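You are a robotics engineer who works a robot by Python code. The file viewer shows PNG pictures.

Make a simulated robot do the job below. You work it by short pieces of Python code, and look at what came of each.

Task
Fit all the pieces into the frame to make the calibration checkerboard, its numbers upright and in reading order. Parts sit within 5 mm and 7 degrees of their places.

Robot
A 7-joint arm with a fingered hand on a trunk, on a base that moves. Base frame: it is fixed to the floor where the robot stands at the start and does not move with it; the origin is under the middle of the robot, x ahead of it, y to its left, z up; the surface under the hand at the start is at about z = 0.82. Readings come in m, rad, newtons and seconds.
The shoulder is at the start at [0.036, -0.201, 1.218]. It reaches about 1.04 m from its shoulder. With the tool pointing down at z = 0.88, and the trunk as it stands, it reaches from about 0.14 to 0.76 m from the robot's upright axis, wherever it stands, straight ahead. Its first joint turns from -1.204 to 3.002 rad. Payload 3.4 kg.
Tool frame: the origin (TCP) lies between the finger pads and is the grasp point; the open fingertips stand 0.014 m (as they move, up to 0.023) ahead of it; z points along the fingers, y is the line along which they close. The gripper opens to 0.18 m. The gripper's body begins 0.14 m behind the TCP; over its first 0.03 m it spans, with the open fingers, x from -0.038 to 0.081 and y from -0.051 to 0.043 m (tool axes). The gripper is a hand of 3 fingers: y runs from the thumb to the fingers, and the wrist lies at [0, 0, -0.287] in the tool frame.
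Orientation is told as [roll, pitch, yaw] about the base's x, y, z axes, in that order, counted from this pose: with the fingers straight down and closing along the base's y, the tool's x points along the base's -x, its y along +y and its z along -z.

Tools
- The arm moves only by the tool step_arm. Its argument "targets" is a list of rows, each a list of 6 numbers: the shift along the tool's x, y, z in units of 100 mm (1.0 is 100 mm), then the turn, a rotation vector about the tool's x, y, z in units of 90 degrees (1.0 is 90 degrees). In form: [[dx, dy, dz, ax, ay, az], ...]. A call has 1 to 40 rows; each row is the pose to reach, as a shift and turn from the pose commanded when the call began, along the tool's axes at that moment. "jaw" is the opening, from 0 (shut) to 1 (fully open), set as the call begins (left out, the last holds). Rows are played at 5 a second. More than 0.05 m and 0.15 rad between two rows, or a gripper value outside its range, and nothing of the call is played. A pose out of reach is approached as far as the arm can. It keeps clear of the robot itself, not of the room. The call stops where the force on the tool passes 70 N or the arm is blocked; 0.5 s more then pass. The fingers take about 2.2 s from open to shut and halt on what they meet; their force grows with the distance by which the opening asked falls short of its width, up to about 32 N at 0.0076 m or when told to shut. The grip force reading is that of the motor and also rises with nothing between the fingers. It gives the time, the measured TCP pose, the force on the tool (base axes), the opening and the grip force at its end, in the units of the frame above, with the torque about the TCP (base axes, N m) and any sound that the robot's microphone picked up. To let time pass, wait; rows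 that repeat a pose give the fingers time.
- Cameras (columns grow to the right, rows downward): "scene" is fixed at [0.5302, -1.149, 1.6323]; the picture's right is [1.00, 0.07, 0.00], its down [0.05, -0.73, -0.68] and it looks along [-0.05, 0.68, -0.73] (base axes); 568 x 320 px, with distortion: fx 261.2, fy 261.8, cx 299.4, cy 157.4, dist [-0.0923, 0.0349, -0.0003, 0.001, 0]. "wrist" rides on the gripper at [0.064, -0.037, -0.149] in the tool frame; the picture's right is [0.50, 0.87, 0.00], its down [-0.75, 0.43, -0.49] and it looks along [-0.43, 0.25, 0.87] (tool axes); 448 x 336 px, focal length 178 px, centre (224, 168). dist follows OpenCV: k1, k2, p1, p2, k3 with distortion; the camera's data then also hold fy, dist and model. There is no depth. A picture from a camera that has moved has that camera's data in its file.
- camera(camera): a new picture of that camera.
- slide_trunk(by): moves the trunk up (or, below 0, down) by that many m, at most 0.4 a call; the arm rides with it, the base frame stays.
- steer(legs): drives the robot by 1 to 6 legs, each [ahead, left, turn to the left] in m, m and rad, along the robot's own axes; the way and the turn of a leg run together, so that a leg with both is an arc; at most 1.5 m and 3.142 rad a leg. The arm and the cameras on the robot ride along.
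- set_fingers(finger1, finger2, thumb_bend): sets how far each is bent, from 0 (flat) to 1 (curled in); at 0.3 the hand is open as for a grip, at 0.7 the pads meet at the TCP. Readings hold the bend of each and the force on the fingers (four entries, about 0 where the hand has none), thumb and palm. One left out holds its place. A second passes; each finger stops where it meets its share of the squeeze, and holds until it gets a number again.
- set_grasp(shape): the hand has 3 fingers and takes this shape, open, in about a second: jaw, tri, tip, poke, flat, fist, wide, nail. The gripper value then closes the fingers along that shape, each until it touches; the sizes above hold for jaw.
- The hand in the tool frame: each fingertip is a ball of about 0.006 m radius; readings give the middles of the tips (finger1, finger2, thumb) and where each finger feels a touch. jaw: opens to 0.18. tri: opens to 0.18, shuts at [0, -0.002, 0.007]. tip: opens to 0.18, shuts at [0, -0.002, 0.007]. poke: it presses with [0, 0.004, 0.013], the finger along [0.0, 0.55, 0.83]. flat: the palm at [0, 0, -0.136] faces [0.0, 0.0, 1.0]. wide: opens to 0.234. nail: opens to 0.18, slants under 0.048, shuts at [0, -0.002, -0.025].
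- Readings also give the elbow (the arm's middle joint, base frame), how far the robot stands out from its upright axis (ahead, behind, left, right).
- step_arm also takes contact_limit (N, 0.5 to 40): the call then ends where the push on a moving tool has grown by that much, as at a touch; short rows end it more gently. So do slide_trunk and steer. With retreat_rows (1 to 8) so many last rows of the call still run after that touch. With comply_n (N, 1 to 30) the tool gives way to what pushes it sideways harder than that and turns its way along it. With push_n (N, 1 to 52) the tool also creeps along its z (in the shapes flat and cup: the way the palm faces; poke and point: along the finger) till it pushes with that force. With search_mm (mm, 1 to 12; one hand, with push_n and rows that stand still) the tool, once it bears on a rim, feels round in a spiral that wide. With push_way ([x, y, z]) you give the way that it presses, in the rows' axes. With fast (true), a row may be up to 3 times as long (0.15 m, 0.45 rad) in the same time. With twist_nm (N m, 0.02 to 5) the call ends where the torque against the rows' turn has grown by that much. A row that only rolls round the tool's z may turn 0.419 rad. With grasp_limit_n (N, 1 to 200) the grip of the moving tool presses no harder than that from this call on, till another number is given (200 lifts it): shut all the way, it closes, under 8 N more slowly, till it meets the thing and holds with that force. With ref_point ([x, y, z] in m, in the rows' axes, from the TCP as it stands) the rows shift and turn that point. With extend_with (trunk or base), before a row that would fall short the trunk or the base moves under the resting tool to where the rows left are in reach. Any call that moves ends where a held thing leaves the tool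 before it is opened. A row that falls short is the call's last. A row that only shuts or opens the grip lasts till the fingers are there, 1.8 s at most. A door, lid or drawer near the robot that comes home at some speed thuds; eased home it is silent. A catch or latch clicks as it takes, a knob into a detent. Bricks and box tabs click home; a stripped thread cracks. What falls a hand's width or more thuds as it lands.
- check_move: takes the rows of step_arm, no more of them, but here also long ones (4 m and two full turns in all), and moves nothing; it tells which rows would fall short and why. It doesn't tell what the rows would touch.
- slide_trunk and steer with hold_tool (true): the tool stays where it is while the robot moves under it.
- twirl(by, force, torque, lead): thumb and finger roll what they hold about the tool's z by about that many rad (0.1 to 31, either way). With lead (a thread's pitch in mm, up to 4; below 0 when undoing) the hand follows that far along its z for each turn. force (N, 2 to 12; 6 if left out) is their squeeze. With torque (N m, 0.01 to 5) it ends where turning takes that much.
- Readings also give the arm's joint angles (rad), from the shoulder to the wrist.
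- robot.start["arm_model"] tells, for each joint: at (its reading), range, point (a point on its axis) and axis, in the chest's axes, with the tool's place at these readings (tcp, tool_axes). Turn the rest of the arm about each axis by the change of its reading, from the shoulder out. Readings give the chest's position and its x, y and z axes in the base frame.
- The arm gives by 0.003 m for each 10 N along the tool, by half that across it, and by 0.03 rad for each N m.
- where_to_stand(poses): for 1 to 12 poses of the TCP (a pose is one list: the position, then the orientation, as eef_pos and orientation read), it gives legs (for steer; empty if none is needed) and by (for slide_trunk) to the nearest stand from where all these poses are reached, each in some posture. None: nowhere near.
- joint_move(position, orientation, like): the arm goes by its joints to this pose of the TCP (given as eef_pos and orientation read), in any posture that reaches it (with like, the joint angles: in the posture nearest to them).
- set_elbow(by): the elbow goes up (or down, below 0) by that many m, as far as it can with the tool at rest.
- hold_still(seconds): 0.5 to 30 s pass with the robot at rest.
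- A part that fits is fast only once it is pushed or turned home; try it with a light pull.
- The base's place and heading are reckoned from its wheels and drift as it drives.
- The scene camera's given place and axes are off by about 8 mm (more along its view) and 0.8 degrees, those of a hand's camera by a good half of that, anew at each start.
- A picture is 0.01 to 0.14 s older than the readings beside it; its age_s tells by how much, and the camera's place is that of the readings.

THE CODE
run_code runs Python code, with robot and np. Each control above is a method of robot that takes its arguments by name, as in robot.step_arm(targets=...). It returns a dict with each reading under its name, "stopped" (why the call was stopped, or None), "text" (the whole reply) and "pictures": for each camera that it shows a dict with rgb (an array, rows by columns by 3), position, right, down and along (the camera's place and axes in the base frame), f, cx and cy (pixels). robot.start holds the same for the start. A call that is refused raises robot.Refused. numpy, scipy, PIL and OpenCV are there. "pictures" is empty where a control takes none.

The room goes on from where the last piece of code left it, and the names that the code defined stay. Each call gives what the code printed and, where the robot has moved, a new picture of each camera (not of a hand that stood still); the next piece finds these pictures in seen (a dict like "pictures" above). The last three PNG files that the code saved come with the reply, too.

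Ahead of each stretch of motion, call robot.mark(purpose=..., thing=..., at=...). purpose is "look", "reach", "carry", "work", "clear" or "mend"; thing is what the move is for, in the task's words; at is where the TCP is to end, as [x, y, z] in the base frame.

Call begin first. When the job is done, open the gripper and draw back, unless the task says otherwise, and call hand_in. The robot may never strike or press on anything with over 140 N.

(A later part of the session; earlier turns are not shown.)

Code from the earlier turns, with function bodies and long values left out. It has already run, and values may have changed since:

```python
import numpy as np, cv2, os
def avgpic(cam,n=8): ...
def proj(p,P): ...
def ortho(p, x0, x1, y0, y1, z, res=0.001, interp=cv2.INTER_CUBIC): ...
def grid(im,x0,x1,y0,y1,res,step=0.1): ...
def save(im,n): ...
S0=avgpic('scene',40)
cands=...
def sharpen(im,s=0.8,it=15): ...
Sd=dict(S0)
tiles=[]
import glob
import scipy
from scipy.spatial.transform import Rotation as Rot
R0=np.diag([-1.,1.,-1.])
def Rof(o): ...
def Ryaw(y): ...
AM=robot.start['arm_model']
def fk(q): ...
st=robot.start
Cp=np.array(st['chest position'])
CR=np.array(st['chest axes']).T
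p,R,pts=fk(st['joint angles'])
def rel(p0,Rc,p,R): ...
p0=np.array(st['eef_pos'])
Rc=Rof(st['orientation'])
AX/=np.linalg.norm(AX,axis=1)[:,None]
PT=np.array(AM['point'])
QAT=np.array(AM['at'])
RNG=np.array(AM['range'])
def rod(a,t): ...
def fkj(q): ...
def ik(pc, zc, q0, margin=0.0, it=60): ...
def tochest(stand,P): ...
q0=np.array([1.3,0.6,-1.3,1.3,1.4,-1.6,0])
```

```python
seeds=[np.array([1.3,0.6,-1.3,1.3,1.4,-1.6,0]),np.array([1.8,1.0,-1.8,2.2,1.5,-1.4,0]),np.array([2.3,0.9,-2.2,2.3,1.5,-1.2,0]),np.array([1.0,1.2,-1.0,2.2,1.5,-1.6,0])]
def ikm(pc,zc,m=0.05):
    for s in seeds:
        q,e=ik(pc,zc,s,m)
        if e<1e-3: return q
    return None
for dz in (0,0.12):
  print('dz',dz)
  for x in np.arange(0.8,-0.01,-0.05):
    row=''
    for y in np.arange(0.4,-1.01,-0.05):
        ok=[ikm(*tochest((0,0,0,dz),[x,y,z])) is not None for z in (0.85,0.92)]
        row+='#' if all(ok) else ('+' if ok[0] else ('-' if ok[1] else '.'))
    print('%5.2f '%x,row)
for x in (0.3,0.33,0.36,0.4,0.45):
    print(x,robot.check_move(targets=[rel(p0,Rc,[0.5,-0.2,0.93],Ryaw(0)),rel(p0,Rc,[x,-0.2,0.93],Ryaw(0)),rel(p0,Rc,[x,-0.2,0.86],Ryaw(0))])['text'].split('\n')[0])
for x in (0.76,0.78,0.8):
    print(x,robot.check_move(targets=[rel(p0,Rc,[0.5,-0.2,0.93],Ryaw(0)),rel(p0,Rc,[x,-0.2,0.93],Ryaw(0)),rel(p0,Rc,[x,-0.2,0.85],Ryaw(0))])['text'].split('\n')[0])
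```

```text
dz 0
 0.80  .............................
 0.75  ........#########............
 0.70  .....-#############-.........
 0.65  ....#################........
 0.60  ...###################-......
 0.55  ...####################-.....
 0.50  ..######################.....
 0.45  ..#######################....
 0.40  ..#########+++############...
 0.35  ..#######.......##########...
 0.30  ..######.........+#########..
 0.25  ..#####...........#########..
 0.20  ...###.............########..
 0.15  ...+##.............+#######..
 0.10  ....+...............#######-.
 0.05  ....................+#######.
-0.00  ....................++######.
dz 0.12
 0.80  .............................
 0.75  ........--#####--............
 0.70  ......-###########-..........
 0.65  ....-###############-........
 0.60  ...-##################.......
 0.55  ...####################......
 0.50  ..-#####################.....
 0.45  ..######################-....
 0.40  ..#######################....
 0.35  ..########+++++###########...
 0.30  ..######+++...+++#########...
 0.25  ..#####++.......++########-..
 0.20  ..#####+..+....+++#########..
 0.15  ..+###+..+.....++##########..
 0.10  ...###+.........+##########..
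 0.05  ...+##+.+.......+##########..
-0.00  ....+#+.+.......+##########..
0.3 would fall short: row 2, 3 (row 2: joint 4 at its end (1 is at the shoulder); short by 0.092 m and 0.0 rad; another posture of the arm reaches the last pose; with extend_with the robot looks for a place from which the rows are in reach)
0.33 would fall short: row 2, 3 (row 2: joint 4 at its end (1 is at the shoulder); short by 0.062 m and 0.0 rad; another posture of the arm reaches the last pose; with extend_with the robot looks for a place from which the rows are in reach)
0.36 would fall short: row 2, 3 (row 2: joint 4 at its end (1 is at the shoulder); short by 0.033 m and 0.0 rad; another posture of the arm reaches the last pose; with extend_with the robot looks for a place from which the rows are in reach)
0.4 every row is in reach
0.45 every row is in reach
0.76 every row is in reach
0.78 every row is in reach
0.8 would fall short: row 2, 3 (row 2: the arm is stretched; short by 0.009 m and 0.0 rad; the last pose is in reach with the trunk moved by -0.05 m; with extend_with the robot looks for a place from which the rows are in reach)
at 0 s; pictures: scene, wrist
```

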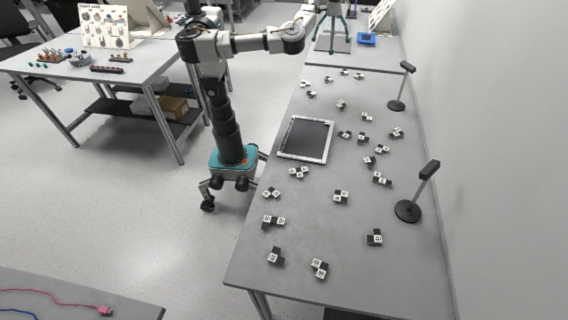

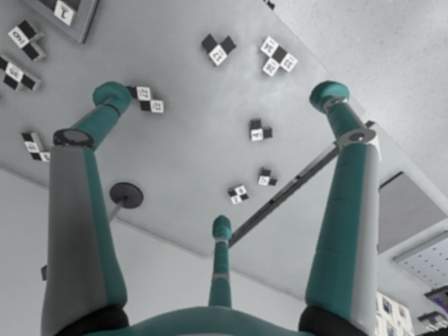

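```python
lib = r'''
import numpy as np, cv2
from scipy.ndimage import map_coordinates, gaussian_filter1d
from scipy.optimize import least_squares
from scipy.spatial.transform import Rotation as Rot
G=dict(pitch=0.025, inset=0.0, ztop=0.838, h=0.018)
def R2(t): return np.array([[np.cos(t),-np.sin(t)],[np.sin(t),np.cos(t)]])
def white(rc): return (rc[0]+rc[1])%2==0
def num(rc): return rc[0]*5+rc[1]//2+1
def cen(cells): return np.mean(np.array(cells,float),0)
def loc(cells,rc,pitch=None):
    p=G['pitch'] if pitch is None else pitch
    return -(np.asarray(rc,float)-cen(cells))*p
def edges(cells):
    # (cell, outward direction in r,c, kind)  kind: 'w' white outline, 'b' black outline, 'i' white to black inside
    E=[]
    for rc in cells:
        for d in ((1,0),(-1,0),(0,1),(0,-1)):
            nb=(rc[0]+d[0],rc[1]+d[1])
            if nb in cells:
                if white(rc): E.append((rc,d,'i'))
            else: E.append((rc,d,'w' if white(rc) else 'b'))
    return E
def edgeloc(cells,rc,d,kind,ts,pitch=None,inset=None):
    d=np.array(d,float); t=np.array([-d[1],d[0]])
    pts=loc(cells,np.array(rc)+0.5*d+np.outer(ts,t),pitch)
    ins=G['inset'] if inset is None else inset
    if kind!='i': pts=pts+d*ins
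    return pts,-d
def toW(pose,ab,z=None):
    z=G['ztop'] if z is None else z
    xy=np.asarray(pose[:2])+np.asarray(ab)@R2(pose[2]).T
    return np.concatenate([xy,np.full(xy.shape[:-1]+(1,),z)],-1)
def ray(p,uv):
    uv=np.asarray(uv,float)
    x=(uv[...,0]-p['cx'])/p['f']; y=(uv[...,1]-p['cy'])/p.get('fy',p['f'])
    if 'dist' in p:
        k1,k2,p1,p2,k3=p['dist']; x0,y0=x.copy(),y.copy()
        for i in range(10):
            r2=x*x+y*y; g=1+k1*r2+k2*r2**2+k3*r2**3
            x,y=(x0-2*p1*x*y-p2*(r2+2*x*x))/g,(y0-p1*(r2+2*y*y)-2*p2*x*y)/g
    return x[...,None]*p['right']+y[...,None]*p['down']+p['along']
def hit(p,uv,z):
    d=ray(p,uv); t=(z-p['position'][2])/d[...,2]
    return p['position']+d*t[...,None]
def tealmask(p,dil=3):
    a=p['rgb'].astype(np.float32); m=((a[...,1]-a[...,0])>0.12*(a[...,1]+20)).astype(np.uint8)
    m=cv2.morphologyEx(m,cv2.MORPH_OPEN,np.ones((2,2),np.uint8))
    return cv2.dilate(m,np.ones((2*dil+1,2*dil+1),np.uint8))>0
def findedge(g,mask,uv,n,sign,rng,mingrad):
    # g: grey; n: unit normal in px; sign: +1 if brighter toward +n
    s=np.arange(-rng-2.5,rng+2.51,0.25); t=np.array([-n[1],n[0]])
    P=uv+s[:,None]*n
    if P[:,0].min()<1 or P[:,1].min()<1 or P[:,0].max()>g.shape[1]-2 or P[:,1].max()>g.shape[0]-2: return None
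    pr=np.mean([map_coordinates(g,(P+k*t)[:,::-1].T,order=3,prefilter=False) for k in (-0.7,0,0.7)],0)
    dg=sign*gaussian_filter1d(pr,1.5,order=1,mode='nearest')*4
    ok=np.abs(s)<=rng; i=np.argmax(np.where(ok,dg,-1e9))
    if dg[i]<mingrad or dg[i]<dg[i-1] or dg[i]<dg[i+1]: return None
    o=0.5*(dg[i-1]-dg[i+1])/(dg[i-1]-2*dg[i]+dg[i+1]-1e-9); q=uv+(s[i]+0.25*o)*n
    if mask is not None and mask[int(round(q[1])),int(round(q[0]))]: return None
    return q,dg[i],pr[max(i-9,0)],pr[min(i+9,len(pr)-1)]
'''
open('vis.py','w').write(lib); exec(lib)
from scipy.ndimage import spline_filter
def prep(p):
    if 'g' not in p:
        g=p['rgb'].astype(np.float64).mean(2); p['g0']=g; p['g']=spline_filter(g,3); p['mask']=tealmask(p,2)
        p['wl']=np.percentile(g,99.7)
    return p
def measure(p,cells,pose,z=None,rng=2.5,ts=(-0.3,-0.15,0,0.15,0.3),kinds='iwb',tf=None):
    prep(p); out=[]
    f=(lambda ab: toW(pose,ab,z)) if tf is None else tf
    for rc,d,kind in edges(cells):
        if kind not in kinds: continue
        ab,nl=edgeloc(cells,rc,d,kind,np.array(ts)); tl=np.array([-nl[1],nl[0]])
        uv=proj(p,f(ab)); T=proj(p,f(ab+tl*0.002))-uv; N=proj(p,f(ab+nl*0.002))-uv
        for k in range(len(ts)):
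            n=np.array([-T[k,1],T[k,0]]); n/=np.linalg.norm(n)+1e-12
            if n@N[k]<0: n=-n
            r=findedge(p['g'],p['mask'],uv[k],n,1 if kind=='b' else -1,rng,0.02*p['wl'])
            if r is None: continue
            q,gr,vin,vout=r
            if kind in 'iw' and vin<0.62*p['wl']: continue
            if kind=='i' and vout>0.45*p['wl']: continue
            if kind=='b' and vin>0.42*p['wl']: continue
            out.append((rc,d,kind,ts[k],q,gr/p['wl']))
    return out
def packm(cells,M):
    return dict(rcf=np.array([np.array(m[0])+0.5*np.array(m[1])+m[3]*np.array([-m[1][1],m[1][0]]) for m in M]),d=np.array([m[1] for m in M],float),
      kind=np.array([m[2] for m in M]),uv=np.array([m[4] for m in M]),w=np.array([min(1,m[5]/0.12) for m in M]),cells=cells)
def resid(p,K,tf,pitch=None,insw=None,insb=None):
    insw=G.get('insw',0) if insw is None else insw; insb=G.get('insb',0) if insb is None else insb
    ab=loc(K['cells'],K['rcf'],pitch)+K['d']*np.where(K['kind']=='w',insw,np.where(K['kind']=='b',insb,G.get('insi',0)))[:,None]
    nl=-K['d']; tl=np.stack([-nl[:,1],nl[:,0]],1)
    uv=proj(p,tf(ab)); T=proj(p,tf(ab+tl*0.002))-uv; N=proj(p,tf(ab+nl*0.002))-uv
    n=np.stack([-T[:,1],T[:,0]],1); n/=np.linalg.norm(n,axis=1)[:,None]; n*=np.sign((n*N).sum(1))[:,None]
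    return ((K['uv']-uv)*n).sum(1)*K['w']
def coarse(p,cells,pose,z=None,dxy=0.012,dth=0.25,sxy=0.002,sth=0.05):
    prep(p); E=edges(cells); A=[];B=[]
    for rc,d,kind in E:
        ab,nl=edgeloc(cells,rc,d,kind,np.array([-0.3,0,0.3])); s=-1 if kind=='b' else 1
        A.append(ab-s*nl*0.0022); B.append(ab+s*nl*0.0022)
    A=np.vstack(A);B=np.vstack(B); g=np.where(p['mask'],np.nan,p['g0']); best=(-1e9,None)
    o=np.arange(-dxy,dxy+1e-9,sxy); O=np.array([[a,b,0] for a in o for b in o])
    for th in pose[2]+np.arange(-dth,dth+1e-9,sth):
        ps=(pose[0],pose[1],th)
        va,vb=[map_coordinates(g,proj(p,toW(ps,X,z)[None]+O[:,None]).transpose(2,0,1)[::-1],order=1,cval=np.nan) for X in (A,B)]
        sc=np.nansum(va-vb,1)/len(A); i=np.argmax(sc)
        if sc[i]>best[0]: best=(sc[i],np.array([pose[0]+O[i,0],pose[1]+O[i,1],th]))
    return best[1],best[0]/p['wl']
def fit(p,cells,pose,z=None,kinds='iwb',rngs=(3,2,1.5)):
    pose=np.array(pose,float); K=None
    for rng in rngs:
        M=measure(p,cells,pose,z,rng,kinds=kinds)
        if len(M)<8: return pose,None,9
        K=packm(cells,M)
        r=least_squares(lambda x:resid(p,K,lambda ab:toW(x,ab,z)),pose,loss='soft_l1',f_scale=0.2,x_scale=[1e-3,1e-3,0.03]); pose=r.x
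    return pose,K,float(np.sqrt(np.mean(r.fun**2)))
def overlay(p,items,s=3,box=None,Ks=()):
    im=cv2.resize(np.clip(p['rgb'],0,255).astype(np.uint8),None,fx=s,fy=s,interpolation=cv2.INTER_CUBIC)
    T=lambda uv:tuple(int(round(v)) for v in ((np.array(uv)+0.5)*s-0.5))
    for it in items:
        cells,pose,z=it[:3]; col=it[3] if len(it)>3 else (255,0,0)
        for rc,d,kind in edges(cells):
            ab,_=edgeloc(cells,rc,d,kind,np.array([-0.5,0.5])); uv=proj(p,toW(pose,ab,z))
            if np.abs(uv).max()<3000: cv2.line(im,T(uv[0]),T(uv[1]),col,1,cv2.LINE_AA)
    for K in Ks:
        if K is not None:
            for q in K['uv']: cv2.circle(im,T(q),2,(255,255,0),-1)
    if box: im=im[box[2]*s:box[3]*s,box[0]*s:box[1]*s]
    return im
CELLS={'one':[(0,0)],0:[(0,1),(0,2),(1,1),(1,2)],1:[(6,1),(6,2),(5,2)],2:[(0,6),(0,7),(1,6)],3:[(3,3),(3,4),(4,3)],4:[(6,4),(6,5),(6,6),(5,5)],5:[(4,4),(5,4),(5,3),(6,3)],
 7:[(0,8),(0,9),(1,9),(2,9)],9:[(6,7),(6,8),(6,9),(5,8)],10:[(1,7),(2,7),(1,8)]}
W0=avgpic('wrist',12)
init={0:(0.772,0.301),1:(0.69,0.335),2:(0.593,0.247),3:(0.497,0.087),4:(0.457,0.192),5:(0.652,-0.007),10:(0.663,-0.225),'one':(0.588,-0.17)}
POSE={}
for k,xy in init.items():
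    ps,sc=coarse(W0,CELLS[k],(xy[0],xy[1],0),dth=np.pi if k!='one' else 0.4,sth=0.08)
    ps,K,e=fit(W0,CELLS[k],ps); POSE[k]=ps; print(k,np.round(ps[:2],4),round(np.degrees(ps[2]),1),round(sc,2),None if K is None else len(K['uv']),round(e,2))
save(overlay(W0,[(CELLS[k],POSE[k],None) for k in POSE],4,(0,320,0,220)),'a.png')
tiles=[]
def upright(p,pose,z=None,half=0.05,res=0.0004):
    a=np.arange(half,-half,-res)[:int(round(2*half/res))]; A,B=np.meshgrid(a,a,indexing='ij')
    uv=proj(p,toW(pose,np.stack([A,B],-1),z)).astype(np.float32)
    return cv2.remap(p['rgb'].astype(np.float32),uv[...,0],uv[...,1],cv2.INTER_CUBIC)
tiles=[upright(W0,POSE[k]) for k in POSE]
save(np.vstack([np.hstack(tiles[:4]),np.hstack(tiles[4:])]),'b.png')
```

```text
0 [0.7738 0.3044] -124.7 0.22 57 0.62
1 [0.6885 0.3428] 113.7 0.2 47 0.63
2 [0.5907 0.2488] -49.6 0.26 48 0.67
3 [0.4987 0.0874] -18.9 0.33 50 0.76
4 [0.4561 0.1936] -2.5 0.33 65 0.53
5 [ 0.6573 -0.0045] 117.6 0.25 53 0.55
10 [ 0.6653 -0.2264] -125.1 0.28 41 0.75
one [ 0.5881 -0.1705] -8.8 0.42 18 0.46
at 0 s; pictures: a.png, b.png
```

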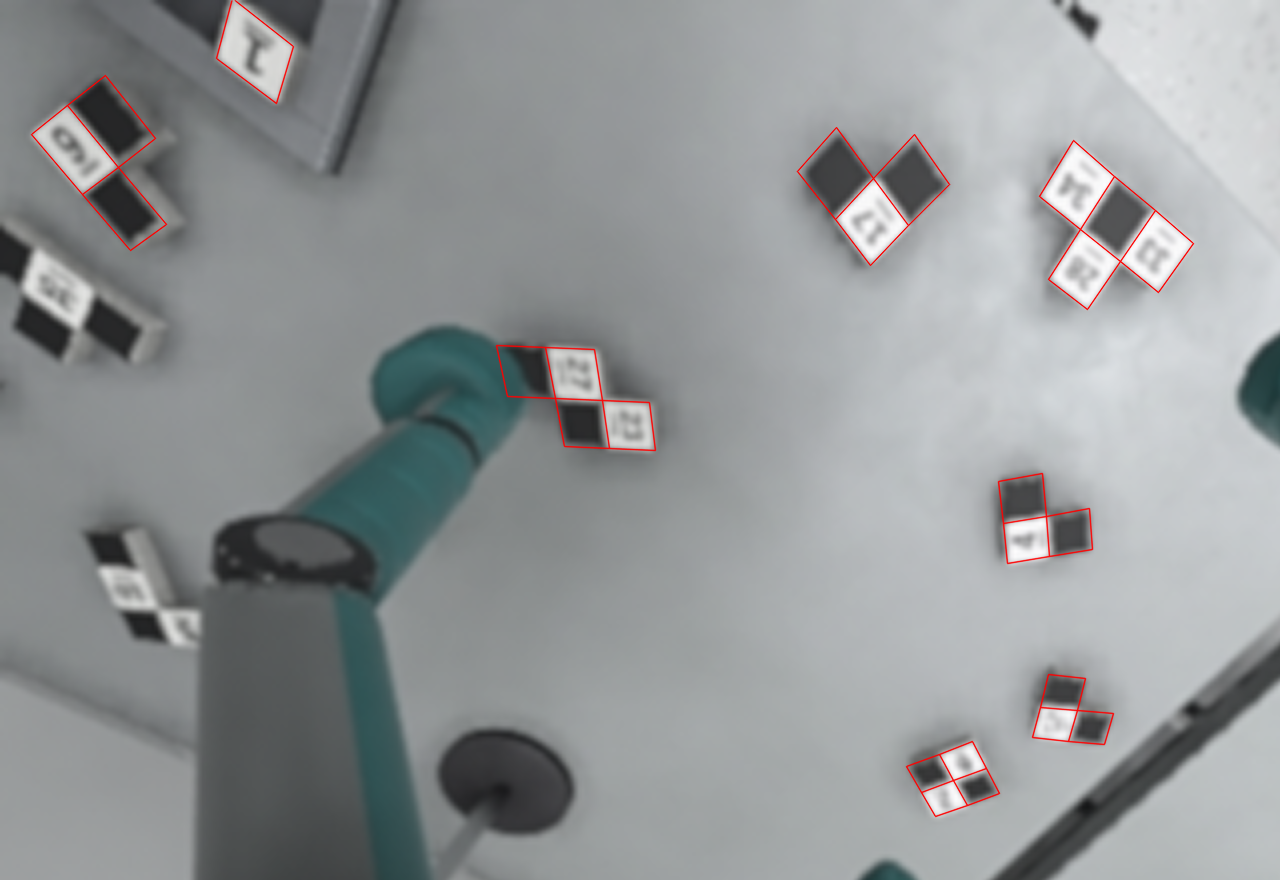

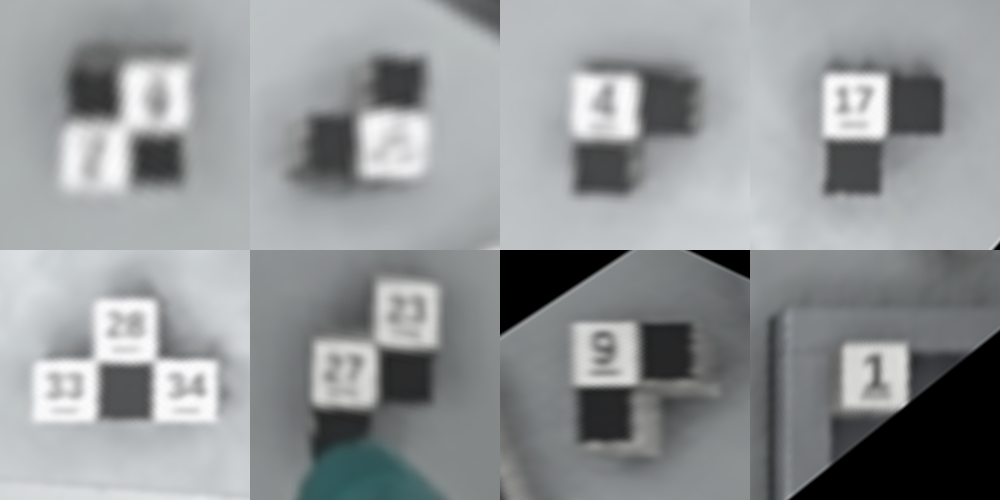

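```python
def prep(p,gam=None):
    if 'g' not in p or gam is not None:
        gam=G.get('gam',2.2) if gam is None else gam
        g=p['rgb'].astype(np.float64).mean(2); wl=np.percentile(g,99.8)
        g=(np.maximum(g,0)/wl)**gam; p['g0']=g; p['g']=spline_filter(g,3); p['mask']=tealmask(p,2); p['wl']=1.0
    return p
def measure(p,cells,pose,z=None,rng=2.5,ts=(-0.3,-0.15,0,0.15,0.3),kinds='iwb',tf=None):
    prep(p); out=[]
    f=(lambda ab: toW(pose,ab,z)) if tf is None else tf
    for rc,d,kind in edges(cells):
        if kind not in kinds: continue
        ab,nl=edgeloc(cells,rc,d,kind,np.array(ts)); tl=np.array([-nl[1],nl[0]])
        uv=proj(p,f(ab)); T=proj(p,f(ab+tl*0.002))-uv; N=proj(p,f(ab+nl*0.002))-uv
        for k in range(len(ts)):
            n=np.array([-T[k,1],T[k,0]]); n/=np.linalg.norm(n)+1e-12
            if n@N[k]<0: n=-n
            r=findedge(p['g'],p['mask'],uv[k],n,1 if kind=='b' else -1,rng,0.012)
            if r is None: continue
            q,gr,vin,vout=r
            if kind in 'iw' and vin<0.35: continue
            if kind=='i' and vout>0.3*vin: continue
            if kind=='b' and vin>0.16: continue
            out.append((rc,d,kind,ts[k],q,gr))
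    return out
POSE[0][2]+=np.pi
for gam in (1.0,1.6,2.2,2.8):
    prep(W0,gam); o=[]
    for k in (3,4,2,5,10):
        ps,K,e=fit(W0,CELLS[k],POSE[k]); 
        r=resid(W0,K,lambda ab:toW(ps,ab))/K['w']
        o.append([round(e,2)]+[round(float(r[K['kind']==c].mean()),2) for c in 'iwb'])
    print(gam,o)
prep(W0,2.2)
```

```text
code9:32: RuntimeWarning: Mean of empty slice.
  o.append([round(e,2)]+[round(float(r[K['kind']==c].mean()),2) for c in 'iwb'])
numpy/_core/_methods.py:144: RuntimeWarning: invalid value encountered in scalar divide
  ret = ret.dtype.type(ret / rcount)
1.0 [[0.23, 0.27, 0.13, nan], [0.26, nan, -0.16, nan], [0.24, 0.26, 0.15, nan], [0.45, 0.49, 0.21, nan], [0.76, 0.47, 0.11, -0.93]]
1.6 [[0.62, 0.34, -0.1, -0.67], [0.41, 0.64, -0.22, nan], [0.46, 0.33, 0.0, -0.51], [0.38, 0.33, 0.02, -0.6], [0.74, 0.19, -0.03, -0.92]]
2.2 [[0.53, 0.21, -0.24, -0.52], [0.42, 0.49, -0.29, -0.65], [0.37, 0.14, -0.06, -0.01], [0.26, 0.16, -0.09, -0.43], [0.61, 0.07, -0.22, -0.82]]
2.8 [[0.44, 0.09, -0.35, -0.46], [0.41, 0.36, -0.35, -0.59], [0.33, 0.02, -0.14, 0.07], [0.24, 0.05, -0.17, -0.35], [0.44, -0.0, -0.39, -0.67]]
at 0 s; pictures: none, as the robot has not moved
```

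```python
import pickle
ST=dict(last=robot.start,cmdp=np.array(robot.start['eef_pos']),cmdR=Ryaw(0),stand=0)
VIEWS=[]
def upd(r,resync=False):
    ST['last']=r
    if resync or r.get('stopped'):
        ST['cmdp']=np.array(r['eef_pos']); ST['cmdR']=Rof(r['orientation'])
    return r
def brief(r):
    print('t',r['time_s'],'stop',r['stopped'],'pos',r['eef_pos'],'ori',r['orientation'],'F',r['ft_force'],'open',r['opening'],'grip',r['grip_force'])
    print('   q',r['joint angles'],'ff',r['finger forces'],'tips',r['fingertips'],'base',r['robot x, y, heading'],'chest',r['chest position'])
def look(tag,n=6):
    p=avgpic('wrist',n); r=ST['last']
    p['tp']=np.array(r['eef_pos']); p['tR']=Rof(r['orientation']); p['tag']=tag; p['stand']=ST['stand']; p['tips']=np.array(r['fingertips']); p['opening']=r['opening']
    p['nom']={k:np.array(p[k]) for k in ('position','right','down','along')}; p['nomf']=p['f']
    VIEWS.append(p); return p
W0.update(tp=np.array(st['eef_pos']),tR=Rof(st['orientation']),tag='start',stand=0,tips=np.array(st['fingertips']),opening=0.18,nom={k:np.array(W0[k]) for k in ('position','right','down','along')},nomf=W0['f']); VIEWS.append(W0)
robot.mark(purpose='reach',thing='piece with 2 and 6',at=[0.65,0.42,1.09])
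r=upd(robot.steer(legs=[[0.07,0.275,0.0]]),True); ST['stand']=1
print(r['text'])
V1=look('standA')
b=(0.3,1.1,-0.1,0.7)
save(grid(ortho(V1,*b,0.838,0.0008),*b,0.0008),'wo.png')
```

```text
time_s: 2.5
eef_pos: [0.6562, 0.4192, 1.0922]
orientation: [0.002, 0.001, -0.002]
ft_force: [-0.2, 0.4, -0.6]
moment: [0.03, -0.02, -0.04]
opening: 0.18
grip_force: 0.1
shape: jaw
bend: [0.3, 0.3, 0.3]
finger forces: [0.1, 0.0, 0.0, 0.0, 0.0, 0.0]
fingertips: [[0.0833, 0.0483, 0.0068], [-0.0832, 0.048, 0.0066], [0.0001, -0.0955, 0.0073]]
joint angles: [1.627, -0.073, -1.112, 1.312, 1.447, -2.014, -0.213]
elbow: [0.4848, 0.1262, 1.2355]
trunk travel left (down, up): [-0.325, 0.217]
robot x, y, heading: [0.0665, 0.2722, -0.003]
stands out: [0.678, 0.267, 0.259, 0.266]
chest position: [0.0891, 0.2704, 1.218]
chest axes: [[0.9984, -0.0026, -0.056], [0.0026, 1.0, 0.0009], [0.056, -0.001, 0.9984]]
at 2 s; pictures: scene, wrist, wo.png
```

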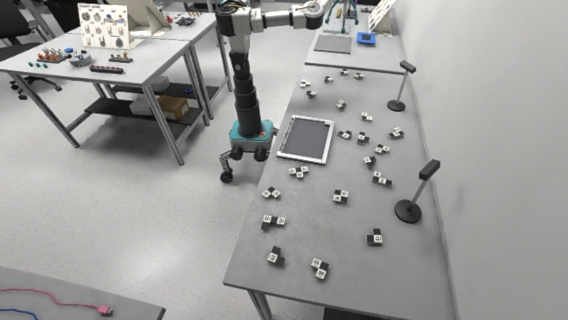

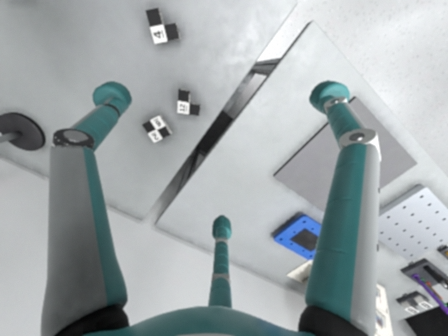

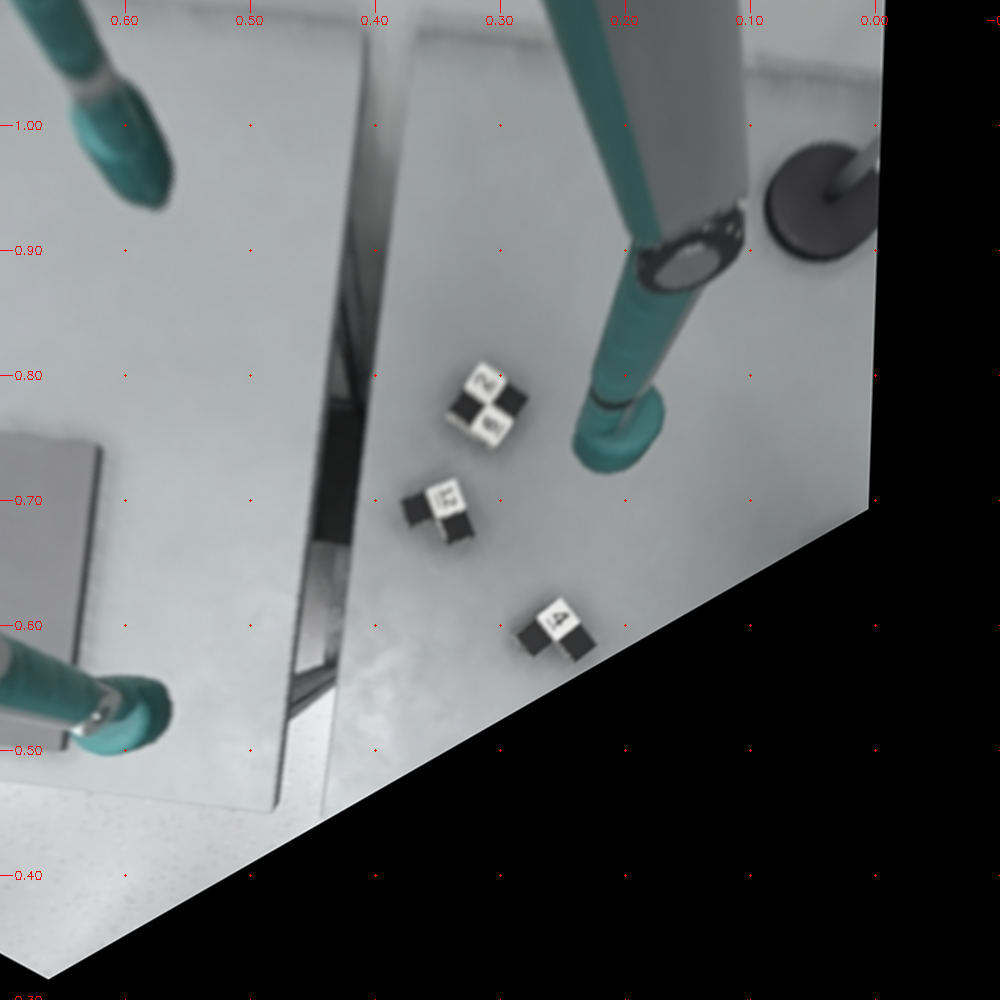

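```python
CELLS[1]=[(2,2),(3,2),(2,3)]; POSE[1][2]=np.radians(113.7-180)
for z in (0.83,0.838,0.846):
  for k in (0,1,2):
    a,Ka,ea=fit(W0,CELLS[k],coarse(W0,CELLS[k],POSE[k],z)[0],z); b_,Kb,eb=fit(V1,CELLS[k],coarse(V1,CELLS[k],POSE[k],z)[0],z)
    print(z,k,np.round(a[:2],4),np.round(b_[:2],4),np.round((b_-a)[:2]*1000,1),np.round(np.degrees([a[2],b_[2]]),1),round(ea,2),round(eb,2))
for k in (0,1,2): POSE[k]=fit(V1,CELLS[k],coarse(V1,CELLS[k],POSE[k])[0])[0]
save(np.hstack([upright(V1,POSE[k]) for k in (0,1,2)]),'b.png')
from scipy.interpolate import PchipInterpolator
def yawof(R): 
    M=R@R0.T; return np.arctan2(M[1,0],M[0,0])
def wrap(a): return (a+np.pi)%(2*np.pi)-np.pi
def path(wps,vmax=0.044,wmax=0.135,nmin=3,blend=0.03,yawspan=(0,1)):
    # wps: [(x,y,z)...,(x,y,z)], last has a 4th entry: change of yaw. corners are rounded, speed eases in and out
    P=[ST['cmdp']]+[np.array(w[:3],float) for w in wps]; dy=wps[-1][3]
    pts=[P[0]]
    for i in range(1,len(P)-1):
        a,b,c=P[i-1],P[i],P[i+1]; la,lc=np.linalg.norm(a-b),np.linalg.norm(c-b)
        A=b+(a-b)/la*min(blend,la*(0.7 if i==1 else 0.5)); C=b+(c-b)/lc*min(blend,lc*(0.7 if i==len(P)-2 else 0.5))
        pts+=[(1-t)**2*A+2*t*(1-t)*b+t*t*C for t in np.linspace(0,1,12)]
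    pts.append(P[-1]); pts=np.array(pts); s=np.r_[0,np.cumsum(np.linalg.norm(np.diff(pts,axis=0),axis=1)+1e-9)]
    y0=yawof(ST['cmdR'])
    for n in range(nmin,41):
        t=np.arange(1,n+1)/n; e=min(0.5,2.5/n)
        u=np.where(t<e,t*t/(2*e),np.where(t>1-e,1-e-(1-t)**2/(2*e),t-e/2))/(1-e)
        Q=np.stack([np.interp(u*s[-1],s,pts[:,j]) for j in range(3)],1)
        Y=y0+dy*np.clip((u-yawspan[0])/(yawspan[1]-yawspan[0]),0,1)
        if np.linalg.norm(np.diff(np.vstack([P[0],Q]),axis=0),axis=1).max()<=vmax and np.abs(np.diff(np.r_[y0,Y])).max()<=wmax: return Q,Y
    raise ValueError('too long')
def torows(Q,Y,tilt=None):
    rows=[]; prev=np.zeros(3)
    for q,y in zip(Q,Y):
        R=Ryaw(y) if tilt is None else Rot.from_rotvec(tilt).as_matrix()@Ryaw(y)
        rv=Rot.from_matrix(ST['cmdR'].T@R).as_rotvec(); n=np.linalg.norm(rv)
        if n>1e-6:
            alt=rv*(1-2*np.pi/n)
            if np.linalg.norm(alt-prev)<np.linalg.norm(rv-prev): rv=alt
        prev=rv
        rows.append([float(v) for v in np.r_[ST['cmdR'].T@(q-ST['cmdp'])*10,rv/(np.pi/2)]])
    return rows,R
def chk(wps,**kw):
    Q,Y=path(wps,**kw); rows,_=torows(Q,Y); return len(rows),robot.check_move(targets=rows)['text'].split('\n')[0]
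def go(wps,jaw=None,sa={},hold=0,tilt=None,quiet=False,**kw):
    Q,Y=path(wps,**kw); rows,R=torows(Q,Y,tilt); rows+=[rows[-1]]*hold
    c=robot.check_move(targets=rows)['text'].split('\n')[0]
    if 'every row is in reach' not in c: raise RuntimeError(c)
    a=dict(targets=rows,**sa)
    if jaw is not None: a['jaw']=float(jaw)
    r=robot.step_arm(**a); ST['cmdp']=Q[-1].copy(); ST['cmdR']=R; upd(r)
    if not quiet: brief(r); print('   rows',len(rows),'err mm',np.round((np.array(r['eef_pos'])-Q[-1])*1000,1),'yaw err',round(wrap(r['orientation'][2]-Y[-1]),4))
    return r
def dyaw(y,turn=0): return wrap(y-yawof(ST['cmdR']))+2*np.pi*turn
print(chk([(POSE[0][0],POSE[0][1],0.90,dyaw(POSE[0][2]))]), chk([(POSE[0][0],POSE[0][1],0.90),(POSE[0][0],POSE[0][1],0.84,dyaw(POSE[0][2]))]))
```

```text
0.83 0 [0.7791 0.3085] [0.7807 0.3079] [ 1.6 -0.6] [54.9 54.2] 0.3 0.26
0.83 1 [0.6919 0.3476] [0.6931 0.3476] [ 1.3 -0. ] [-68.3 -69.3] 0.34 0.35
0.83 2 [0.5919 0.2518] [0.5937 0.2524] [1.8 0.5] [-51.  -51.7] 0.38 0.37
0.838 0 [0.7741 0.3047] [0.7772 0.3093] [3.  4.6] [55.4 53.7] 0.34 0.34
0.838 1 [0.6883 0.3431] [0.6909 0.3484] [2.6 5.3] [-67.6 -69.3] 0.4 0.47
0.838 2 [0.5903 0.2491] [0.5934 0.2551] [3.1 5.9] [-50.6 -52. ] 0.37 0.57
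0.846 0 [0.7691 0.3009] [0.7736 0.3107] [4.5 9.8] [55.7 52.9] 0.42 0.48
0.846 1 [0.6845 0.3386] [0.6888 0.3491] [ 4.3 10.5] [-66.9 -69.1] 0.49 0.61
0.846 2 [0.5887 0.2464] [0.5932 0.2578] [ 4.5 11.4] [-50.2 -52.5] 0.4 0.73
(10, 'every row is in reach') (10, 'every row is in reach')
at 2 s; pictures: scene, wrist, b.png
```

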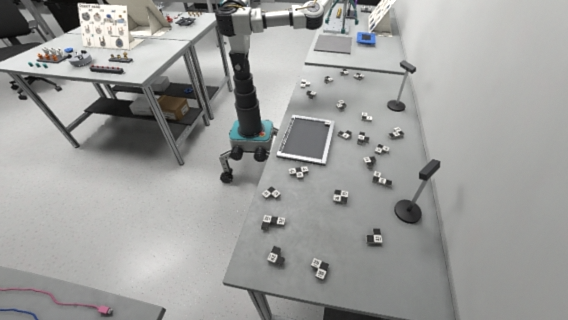

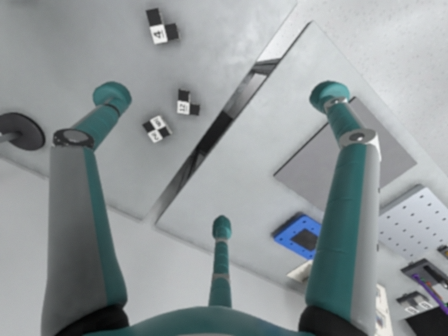

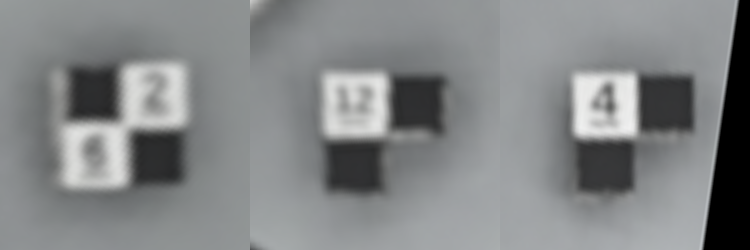

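```python
G['ztop']=0.831
for k in (0,1,2): POSE[k]=fit(V1,CELLS[k],coarse(V1,CELLS[k],POSE[k])[0])[0]
x,y,ph=POSE[0]
robot.mark(purpose='reach',thing='piece with 2 and 6',at=[x,y,0.895])
r=go([(x,y,0.895,dyaw(ph))],jaw=0.47)
V2=look('hover0')
ps,K,e=fit(V2,CELLS[0],coarse(V2,CELLS[0],POSE[0])[0]); print(ps,np.degrees(ps[2]),e)
im=overlay(V2,[(CELLS[0],ps,None)],3,None,[K])
for t in V2['tips']:
    uv=proj(V2,V2['tp']+V2['tR']@t); cv2.circle(im,tuple(int(v) for v in (uv+0.5)*3),19,(255,0,255),1)
save(im,'a.png')
```

```text
t 5.7 stop None pos [0.777, 0.3107, 0.8966] ori [0.0, -0.004, 0.948] F [-0.6, 0.5, 0.3] open 0.0839 grip 0.1
   q [1.532, 0.065, -1.501, 1.037, 1.456, -1.576, -1.552] ff [0.0, 0.0, 0.0, 0.0, 0.0, 0.0] tips [[0.0418, 0.0236, 0.0068], [-0.0418, 0.0243, 0.0074], [-0.0003, -0.0482, 0.0084]] base [0.0676, 0.2736, -0.002] chest [0.0886, 0.269, 1.2192]
   rows 10 err mm [-3.3  2.6  1.6] yaw err 0.0019
[0.7856635  0.30745311 0.93801679] 53.74440296816959 0.47675185444782864
at 6 s; pictures: scene, wrist, a.png
```

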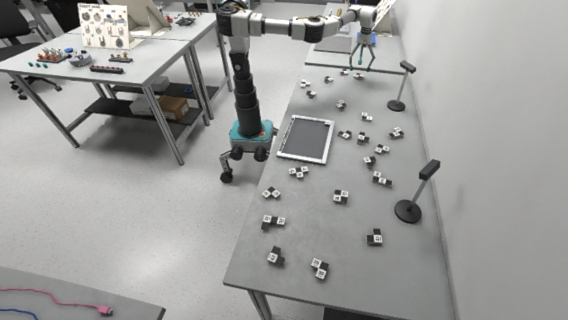

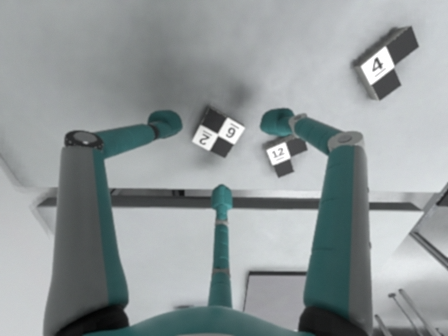

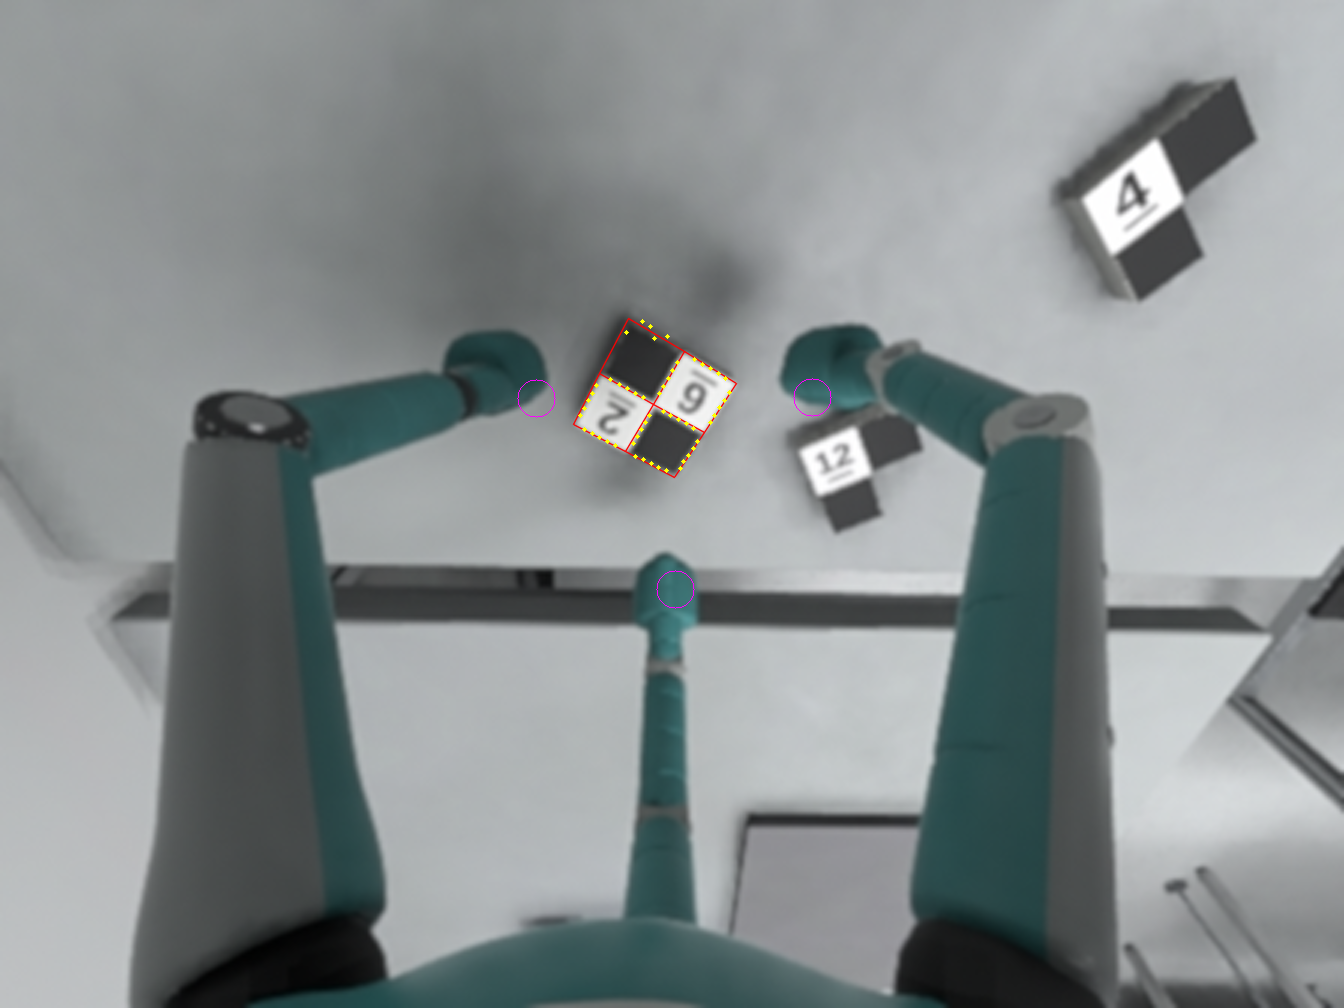

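```python
# nominal mount from the views
for v in VIEWS:
    n=v['nom']; print(v['tag'],np.round(v['tR'].T@(n['position']-v['tp']),4),np.round(v['tR'].T@np.array([n['right'],n['down'],n['along']]).T,4).T.tolist(),v['f'])
Mt=np.mean([v['tR'].T@(v['nom']['position']-v['tp']) for v in VIEWS],0)
MR=Rot.from_matrix(np.mean([v['tR'].T@np.array([v['nom'][k] for k in ('right','down','along')]).T for v in VIEWS],0)).as_matrix()
CAL=np.zeros(7)
def camof(v,cal=None,dv=None):
    cal=CAL if cal is None else cal
    tp,tR=v['tp'],v['tR']
    dv=v.get('dv') if dv is None else dv
    if dv is not None: tp=tp+dv[:3]; tR=Rot.from_rotvec(dv[3:]).as_matrix()@tR
    Rc=tR@MR@Rot.from_rotvec(cal[3:6]).as_matrix()
    return dict(position=tp+tR@(Mt+cal[:3]),right=Rc[:,0],down=Rc[:,1],along=Rc[:,2],f=178.5*(1+cal[6]),cx=223.5,cy=167.5)
def apply(v): v.update(camof(v)); return v
for v in VIEWS: apply(v)
OBS=[]
def observe(v,k,pose=None,**kw):
    c,sc=coarse(v,CELLS[k],POSE[k] if pose is None else pose,**kw); ps,K,e=fit(v,CELLS[k],c)
    return ps,K,e,sc
for vi,ks in ((0,(0,1,2,3,4,5,10)),(1,(0,1,2)),(2,(0,1,2))):
    for k in ks:
        ps,K,e,sc=observe(VIEWS[vi],k); print(vi,k,np.round(ps[:2],4),round(np.degrees(ps[2]),1),len(K['uv']),round(e,2),round(sc,2)); OBS.append((vi,k,K))
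        if k>2: POSE[k]=ps
save(cv2.resize(V2['rgb'][15:115,335:435],None,fx=10,fy=10,interpolation=cv2.INTER_CUBIC),'a.png')
save(cv2.resize(V2['rgb'][90:230,135:315],None,fx=7,fy=7,interpolation=cv2.INTER_CUBIC),'b.png')
```

```text
start [ 0.0643 -0.0352 -0.149 ] [[0.4984, 0.867, -0.0018], [-0.7559, 0.4335, -0.4906], [-0.4245, 0.2458, 0.8714]] 178.5
standA [ 0.065  -0.0361 -0.1482] [[0.499, 0.8666, 0.0008], [-0.7542, 0.4348, -0.4918], [-0.4266, 0.2447, 0.8707]] 178.5
hover0 [ 0.0647 -0.0378 -0.1492] [[0.497, 0.8677, -0.0008], [-0.7566, 0.433, -0.4901], [-0.4249, 0.2441, 0.8717]] 178.5
0 0 [0.7792 0.3085] 55.0 59 0.3 0.31
0 1 [0.692  0.3474] -68.2 46 0.34 0.26
0 2 [0.592  0.2516] -50.9 43 0.38 0.32
0 3 [0.4985 0.087 ] -19.1 50 0.37 0.43
0 4 [0.455  0.1949] -2.5 65 0.25 0.54
0 5 [ 0.6598 -0.0068] 116.3 54 0.21 0.29
0 10 [ 0.6676 -0.2339] -124.0 50 0.43 0.28
1 0 [0.7805 0.3093] 54.2 60 0.26 0.36
1 1 [0.693  0.3489] -69.4 50 0.35 0.31
1 2 [0.5934 0.2536] -51.7 50 0.37 0.39
2 0 [0.784  0.3092] 53.9 57 0.47 0.45
2 1 [0.6966 0.3484] -69.4 44 0.43 0.43
2 2 [0.5979 0.2537] -50.5 49 0.72 0.51
at 6 s; pictures: a.png, b.png
```

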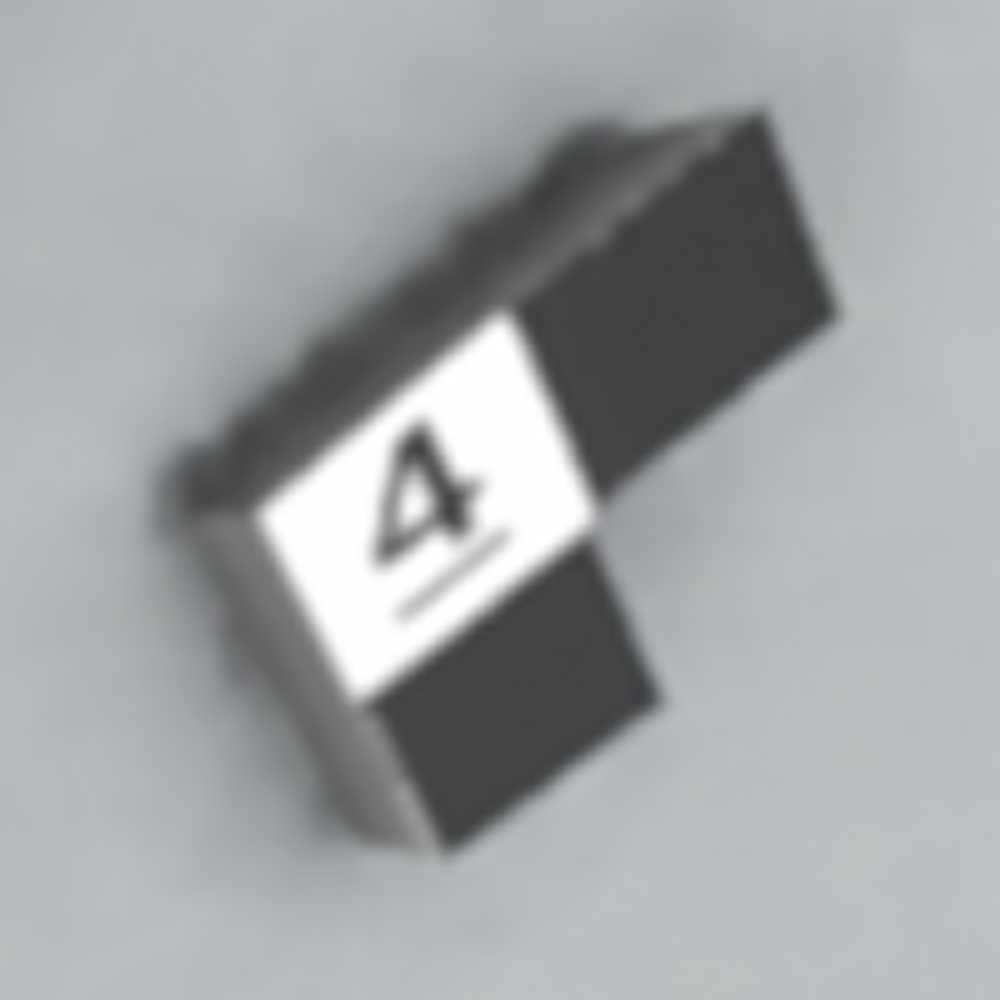

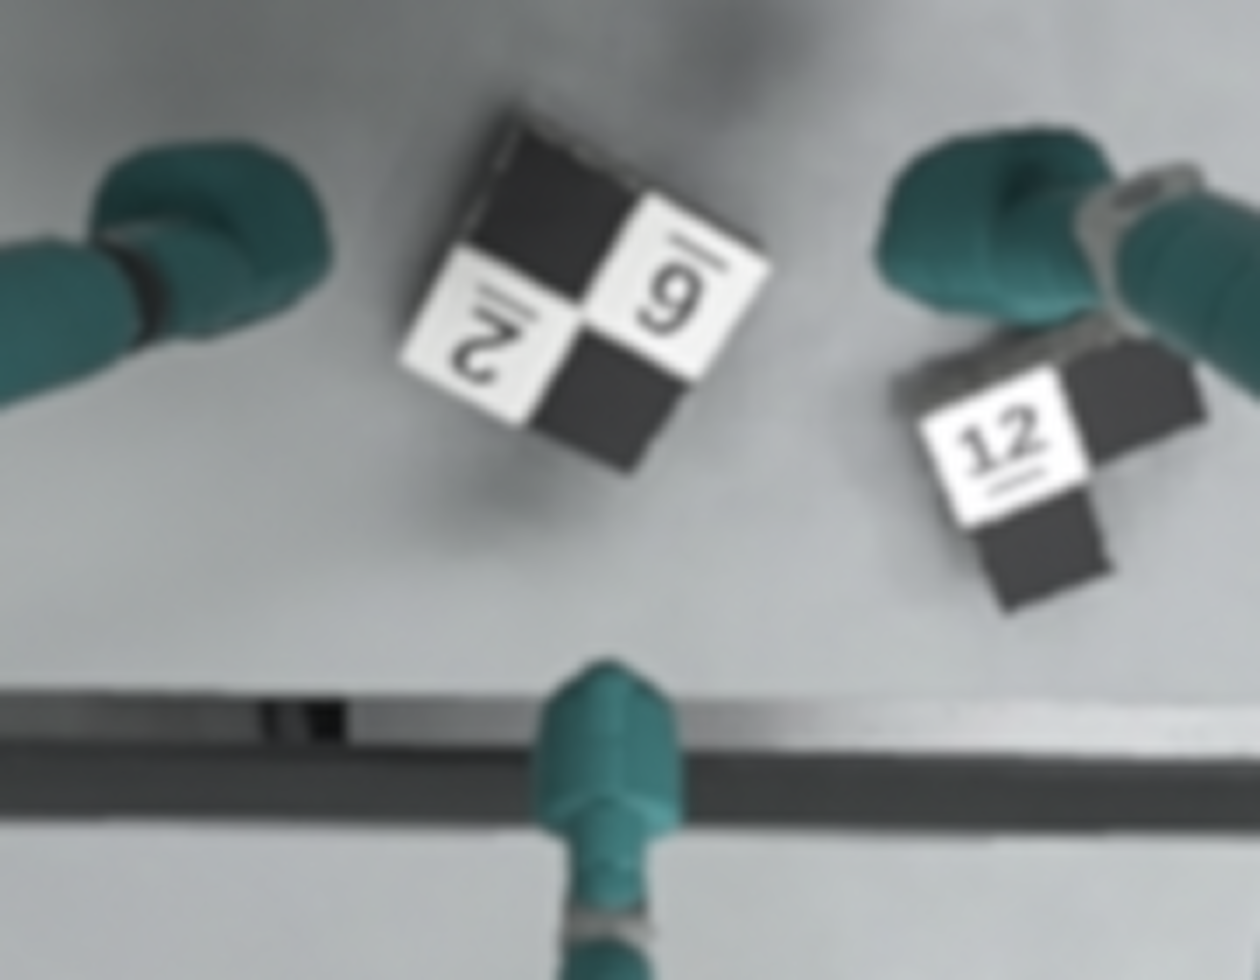

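```python
Mt=np.array([0.0645,-0.0370,-0.149])
def fuse(v):
    # the camera's given place is a second reading of the tool pose
    n=v['nom']; Rc=Rot.from_matrix(np.array([n['right'],n['down'],n['along']]).T).as_matrix(); R2_=Rc@MR.T
    if 'tp0' not in v: v['tp0']=v['tp'].copy(); v['tR0']=v['tR'].copy()
    R=Rot.from_matrix((R2_+v['tR0'])/2).as_matrix()
    v['tR']=R; v['tp']=(v['tp0']+n['position']-R@Mt)/2
for v in VIEWS: fuse(v); apply(v)
PK={}   # pose keys -> pose ; observations: (view, key, K)
def bundle(OBS,PK,free_cal=True,verbose=True,sp=0.0008,sr=0.0018,zof=None,freepitch=True):
    global CAL
    vs=sorted({o[0] for o in OBS}); ks=sorted({o[1] for o in OBS},key=str); stands=sorted({VIEWS[i]['stand'] for i in vs})
    x0=np.r_[CAL,G['ztop'],G['pitch'],G.get('insw',0),G.get('insb',0),G.get('insi',0),np.concatenate([VIEWS[i].get('dv',np.zeros(6)) for i in vs]),np.concatenate([PK[k] for k in ks])]
    sc=np.r_[[1e-3]*3,[3e-3]*4,1e-3,1e-4,1e-4,1e-4,1e-4,np.tile([1e-3]*3+[2e-3]*3,len(vs)),np.tile([1e-3,1e-3,0.02],len(ks))]
    def f(x):
        cal=x[:7]; zt,pitch=x[7:9]; G['insi']=x[11]; dv=x[12:12+6*len(vs)].reshape(-1,6); ps=x[12+6*len(vs):].reshape(-1,3)
        cams={i:camof(VIEWS[i],cal,dv[j]) for j,i in enumerate(vs)}; out=[]
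        for vi,k,K in OBS:
            pose=ps[ks.index(k)]; r=resid(cams[vi],K,lambda ab:toW(pose,ab,zt),pitch,x[9],x[10])/0.35
            out.append(np.sign(r)*np.sqrt(2*(np.sqrt(1+r*r*4)-1))/2)
        out+=[cal[:3]/0.003,cal[3:6]/0.006,[cal[6]/0.004]]
        for j,i in enumerate(vs):
            out.append(dv[j]/np.array(([0.003,0.003,sp] if VIEWS[i]['stand']==0 else [sp]*3)+[sr]*3))
        return np.concatenate(out)
    r=least_squares(f,x0,x_scale=sc,max_nfev=30); x=r.x
    sd=np.sqrt(np.diag(np.linalg.pinv((r.jac*sc).T@(r.jac*sc))))*sc
    CAL=x[:7].copy(); G.update(ztop=x[7],pitch=x[8],insw=x[9],insb=x[10],insi=x[11])
    for j,i in enumerate(vs): VIEWS[i]['dv']=x[12+6*j:18+6*j].copy()
    for j,k in enumerate(ks): PK[k]=x[12+6*len(vs)+3*j:][:3].copy()
    for v in VIEWS: apply(v)
    if verbose:
        print('cal',np.round(x[:7]*1000,2),'sd',np.round(sd[:7]*1000,2)); print('ztop,pitch,insw,insb,insi',np.round(x[7:12]*1000,3),np.round(sd[7:12]*1000,3),'rms',np.sqrt(np.mean(r.fun**2)))
        for i in vs: print('  ',VIEWS[i]['tag'],np.round(VIEWS[i]['dv']*1000,1))
bundle(OBS,POSE)
for k in POSE: print(k,np.round(POSE[k][:2],4),round(np.degrees(POSE[k][2]),1))
im=overlay(V2,[(CELLS[2],POSE[2],G['ztop'],(255,0,0)),(CELLS[2],POSE[2],G['ztop']-0.015,(0,255,0)),(CELLS[2],POSE[2],G['ztop']-0.02,(0,0,255))],10,(335,435,15,115)); save(im,'a.png')
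im=overlay(W0,[(CELLS[10],POSE[10],G['ztop'],(255,0,0)),(CELLS[10],POSE[10],G['ztop']-0.015,(0,255,0)),(CELLS[10],POSE[10],G['ztop']-0.02,(0,0,255))],14,(0,100,0,75)); save(im,'b.png')
im=overlay(V2,[],7)
for t in V2['tips']:
    uv=proj(V2,V2['tp']+V2['tR']@t); d=(V2['tp']+V2['tR']@t-V2['position'])@V2['along']; cv2.circle(im,tuple(int(v) for v in (uv+0.5)*7),int(7*178*0.006/d),(255,0,255),1)
save(im[90*7:230*7,135*7:315*7],'c.png')
```

```text
cal [ 0.98  2.54 -0.01 -0.34 -1.76 -2.14  1.87] sd [1.8  1.72 3.   2.18 3.   4.53 3.5 ]
ztop,pitch,insw,insb,insi [ 8.27262e+02  2.50750e+01  1.23000e-01  5.75000e-01 -6.19000e-01] [3.465 0.152 0.09  0.081 0.06 ] rms 0.3928669287008818
   start [ 1.3 -1.1 -0.1 -0.6  0.2 -1. ]
   standA [ 0.   0.2 -0.   0.2 -0.   0.9]
   hover0 [-0.1 -0.2  0.1  0.4 -0.1  0.1]
0 [0.7826 0.311 ] 54.4
1 [0.6944 0.3505] -69.4
2 [0.5941 0.2542] -51.2
3 [0.4996 0.088 ] -19.7
4 [0.4558 0.1965] -2.5
5 [ 0.662  -0.0066] 115.8
10 [ 0.6706 -0.2369] -124.1
one [ 0.5881 -0.1705] -8.8
at 6 s; pictures: a.png, b.png, c.png
```

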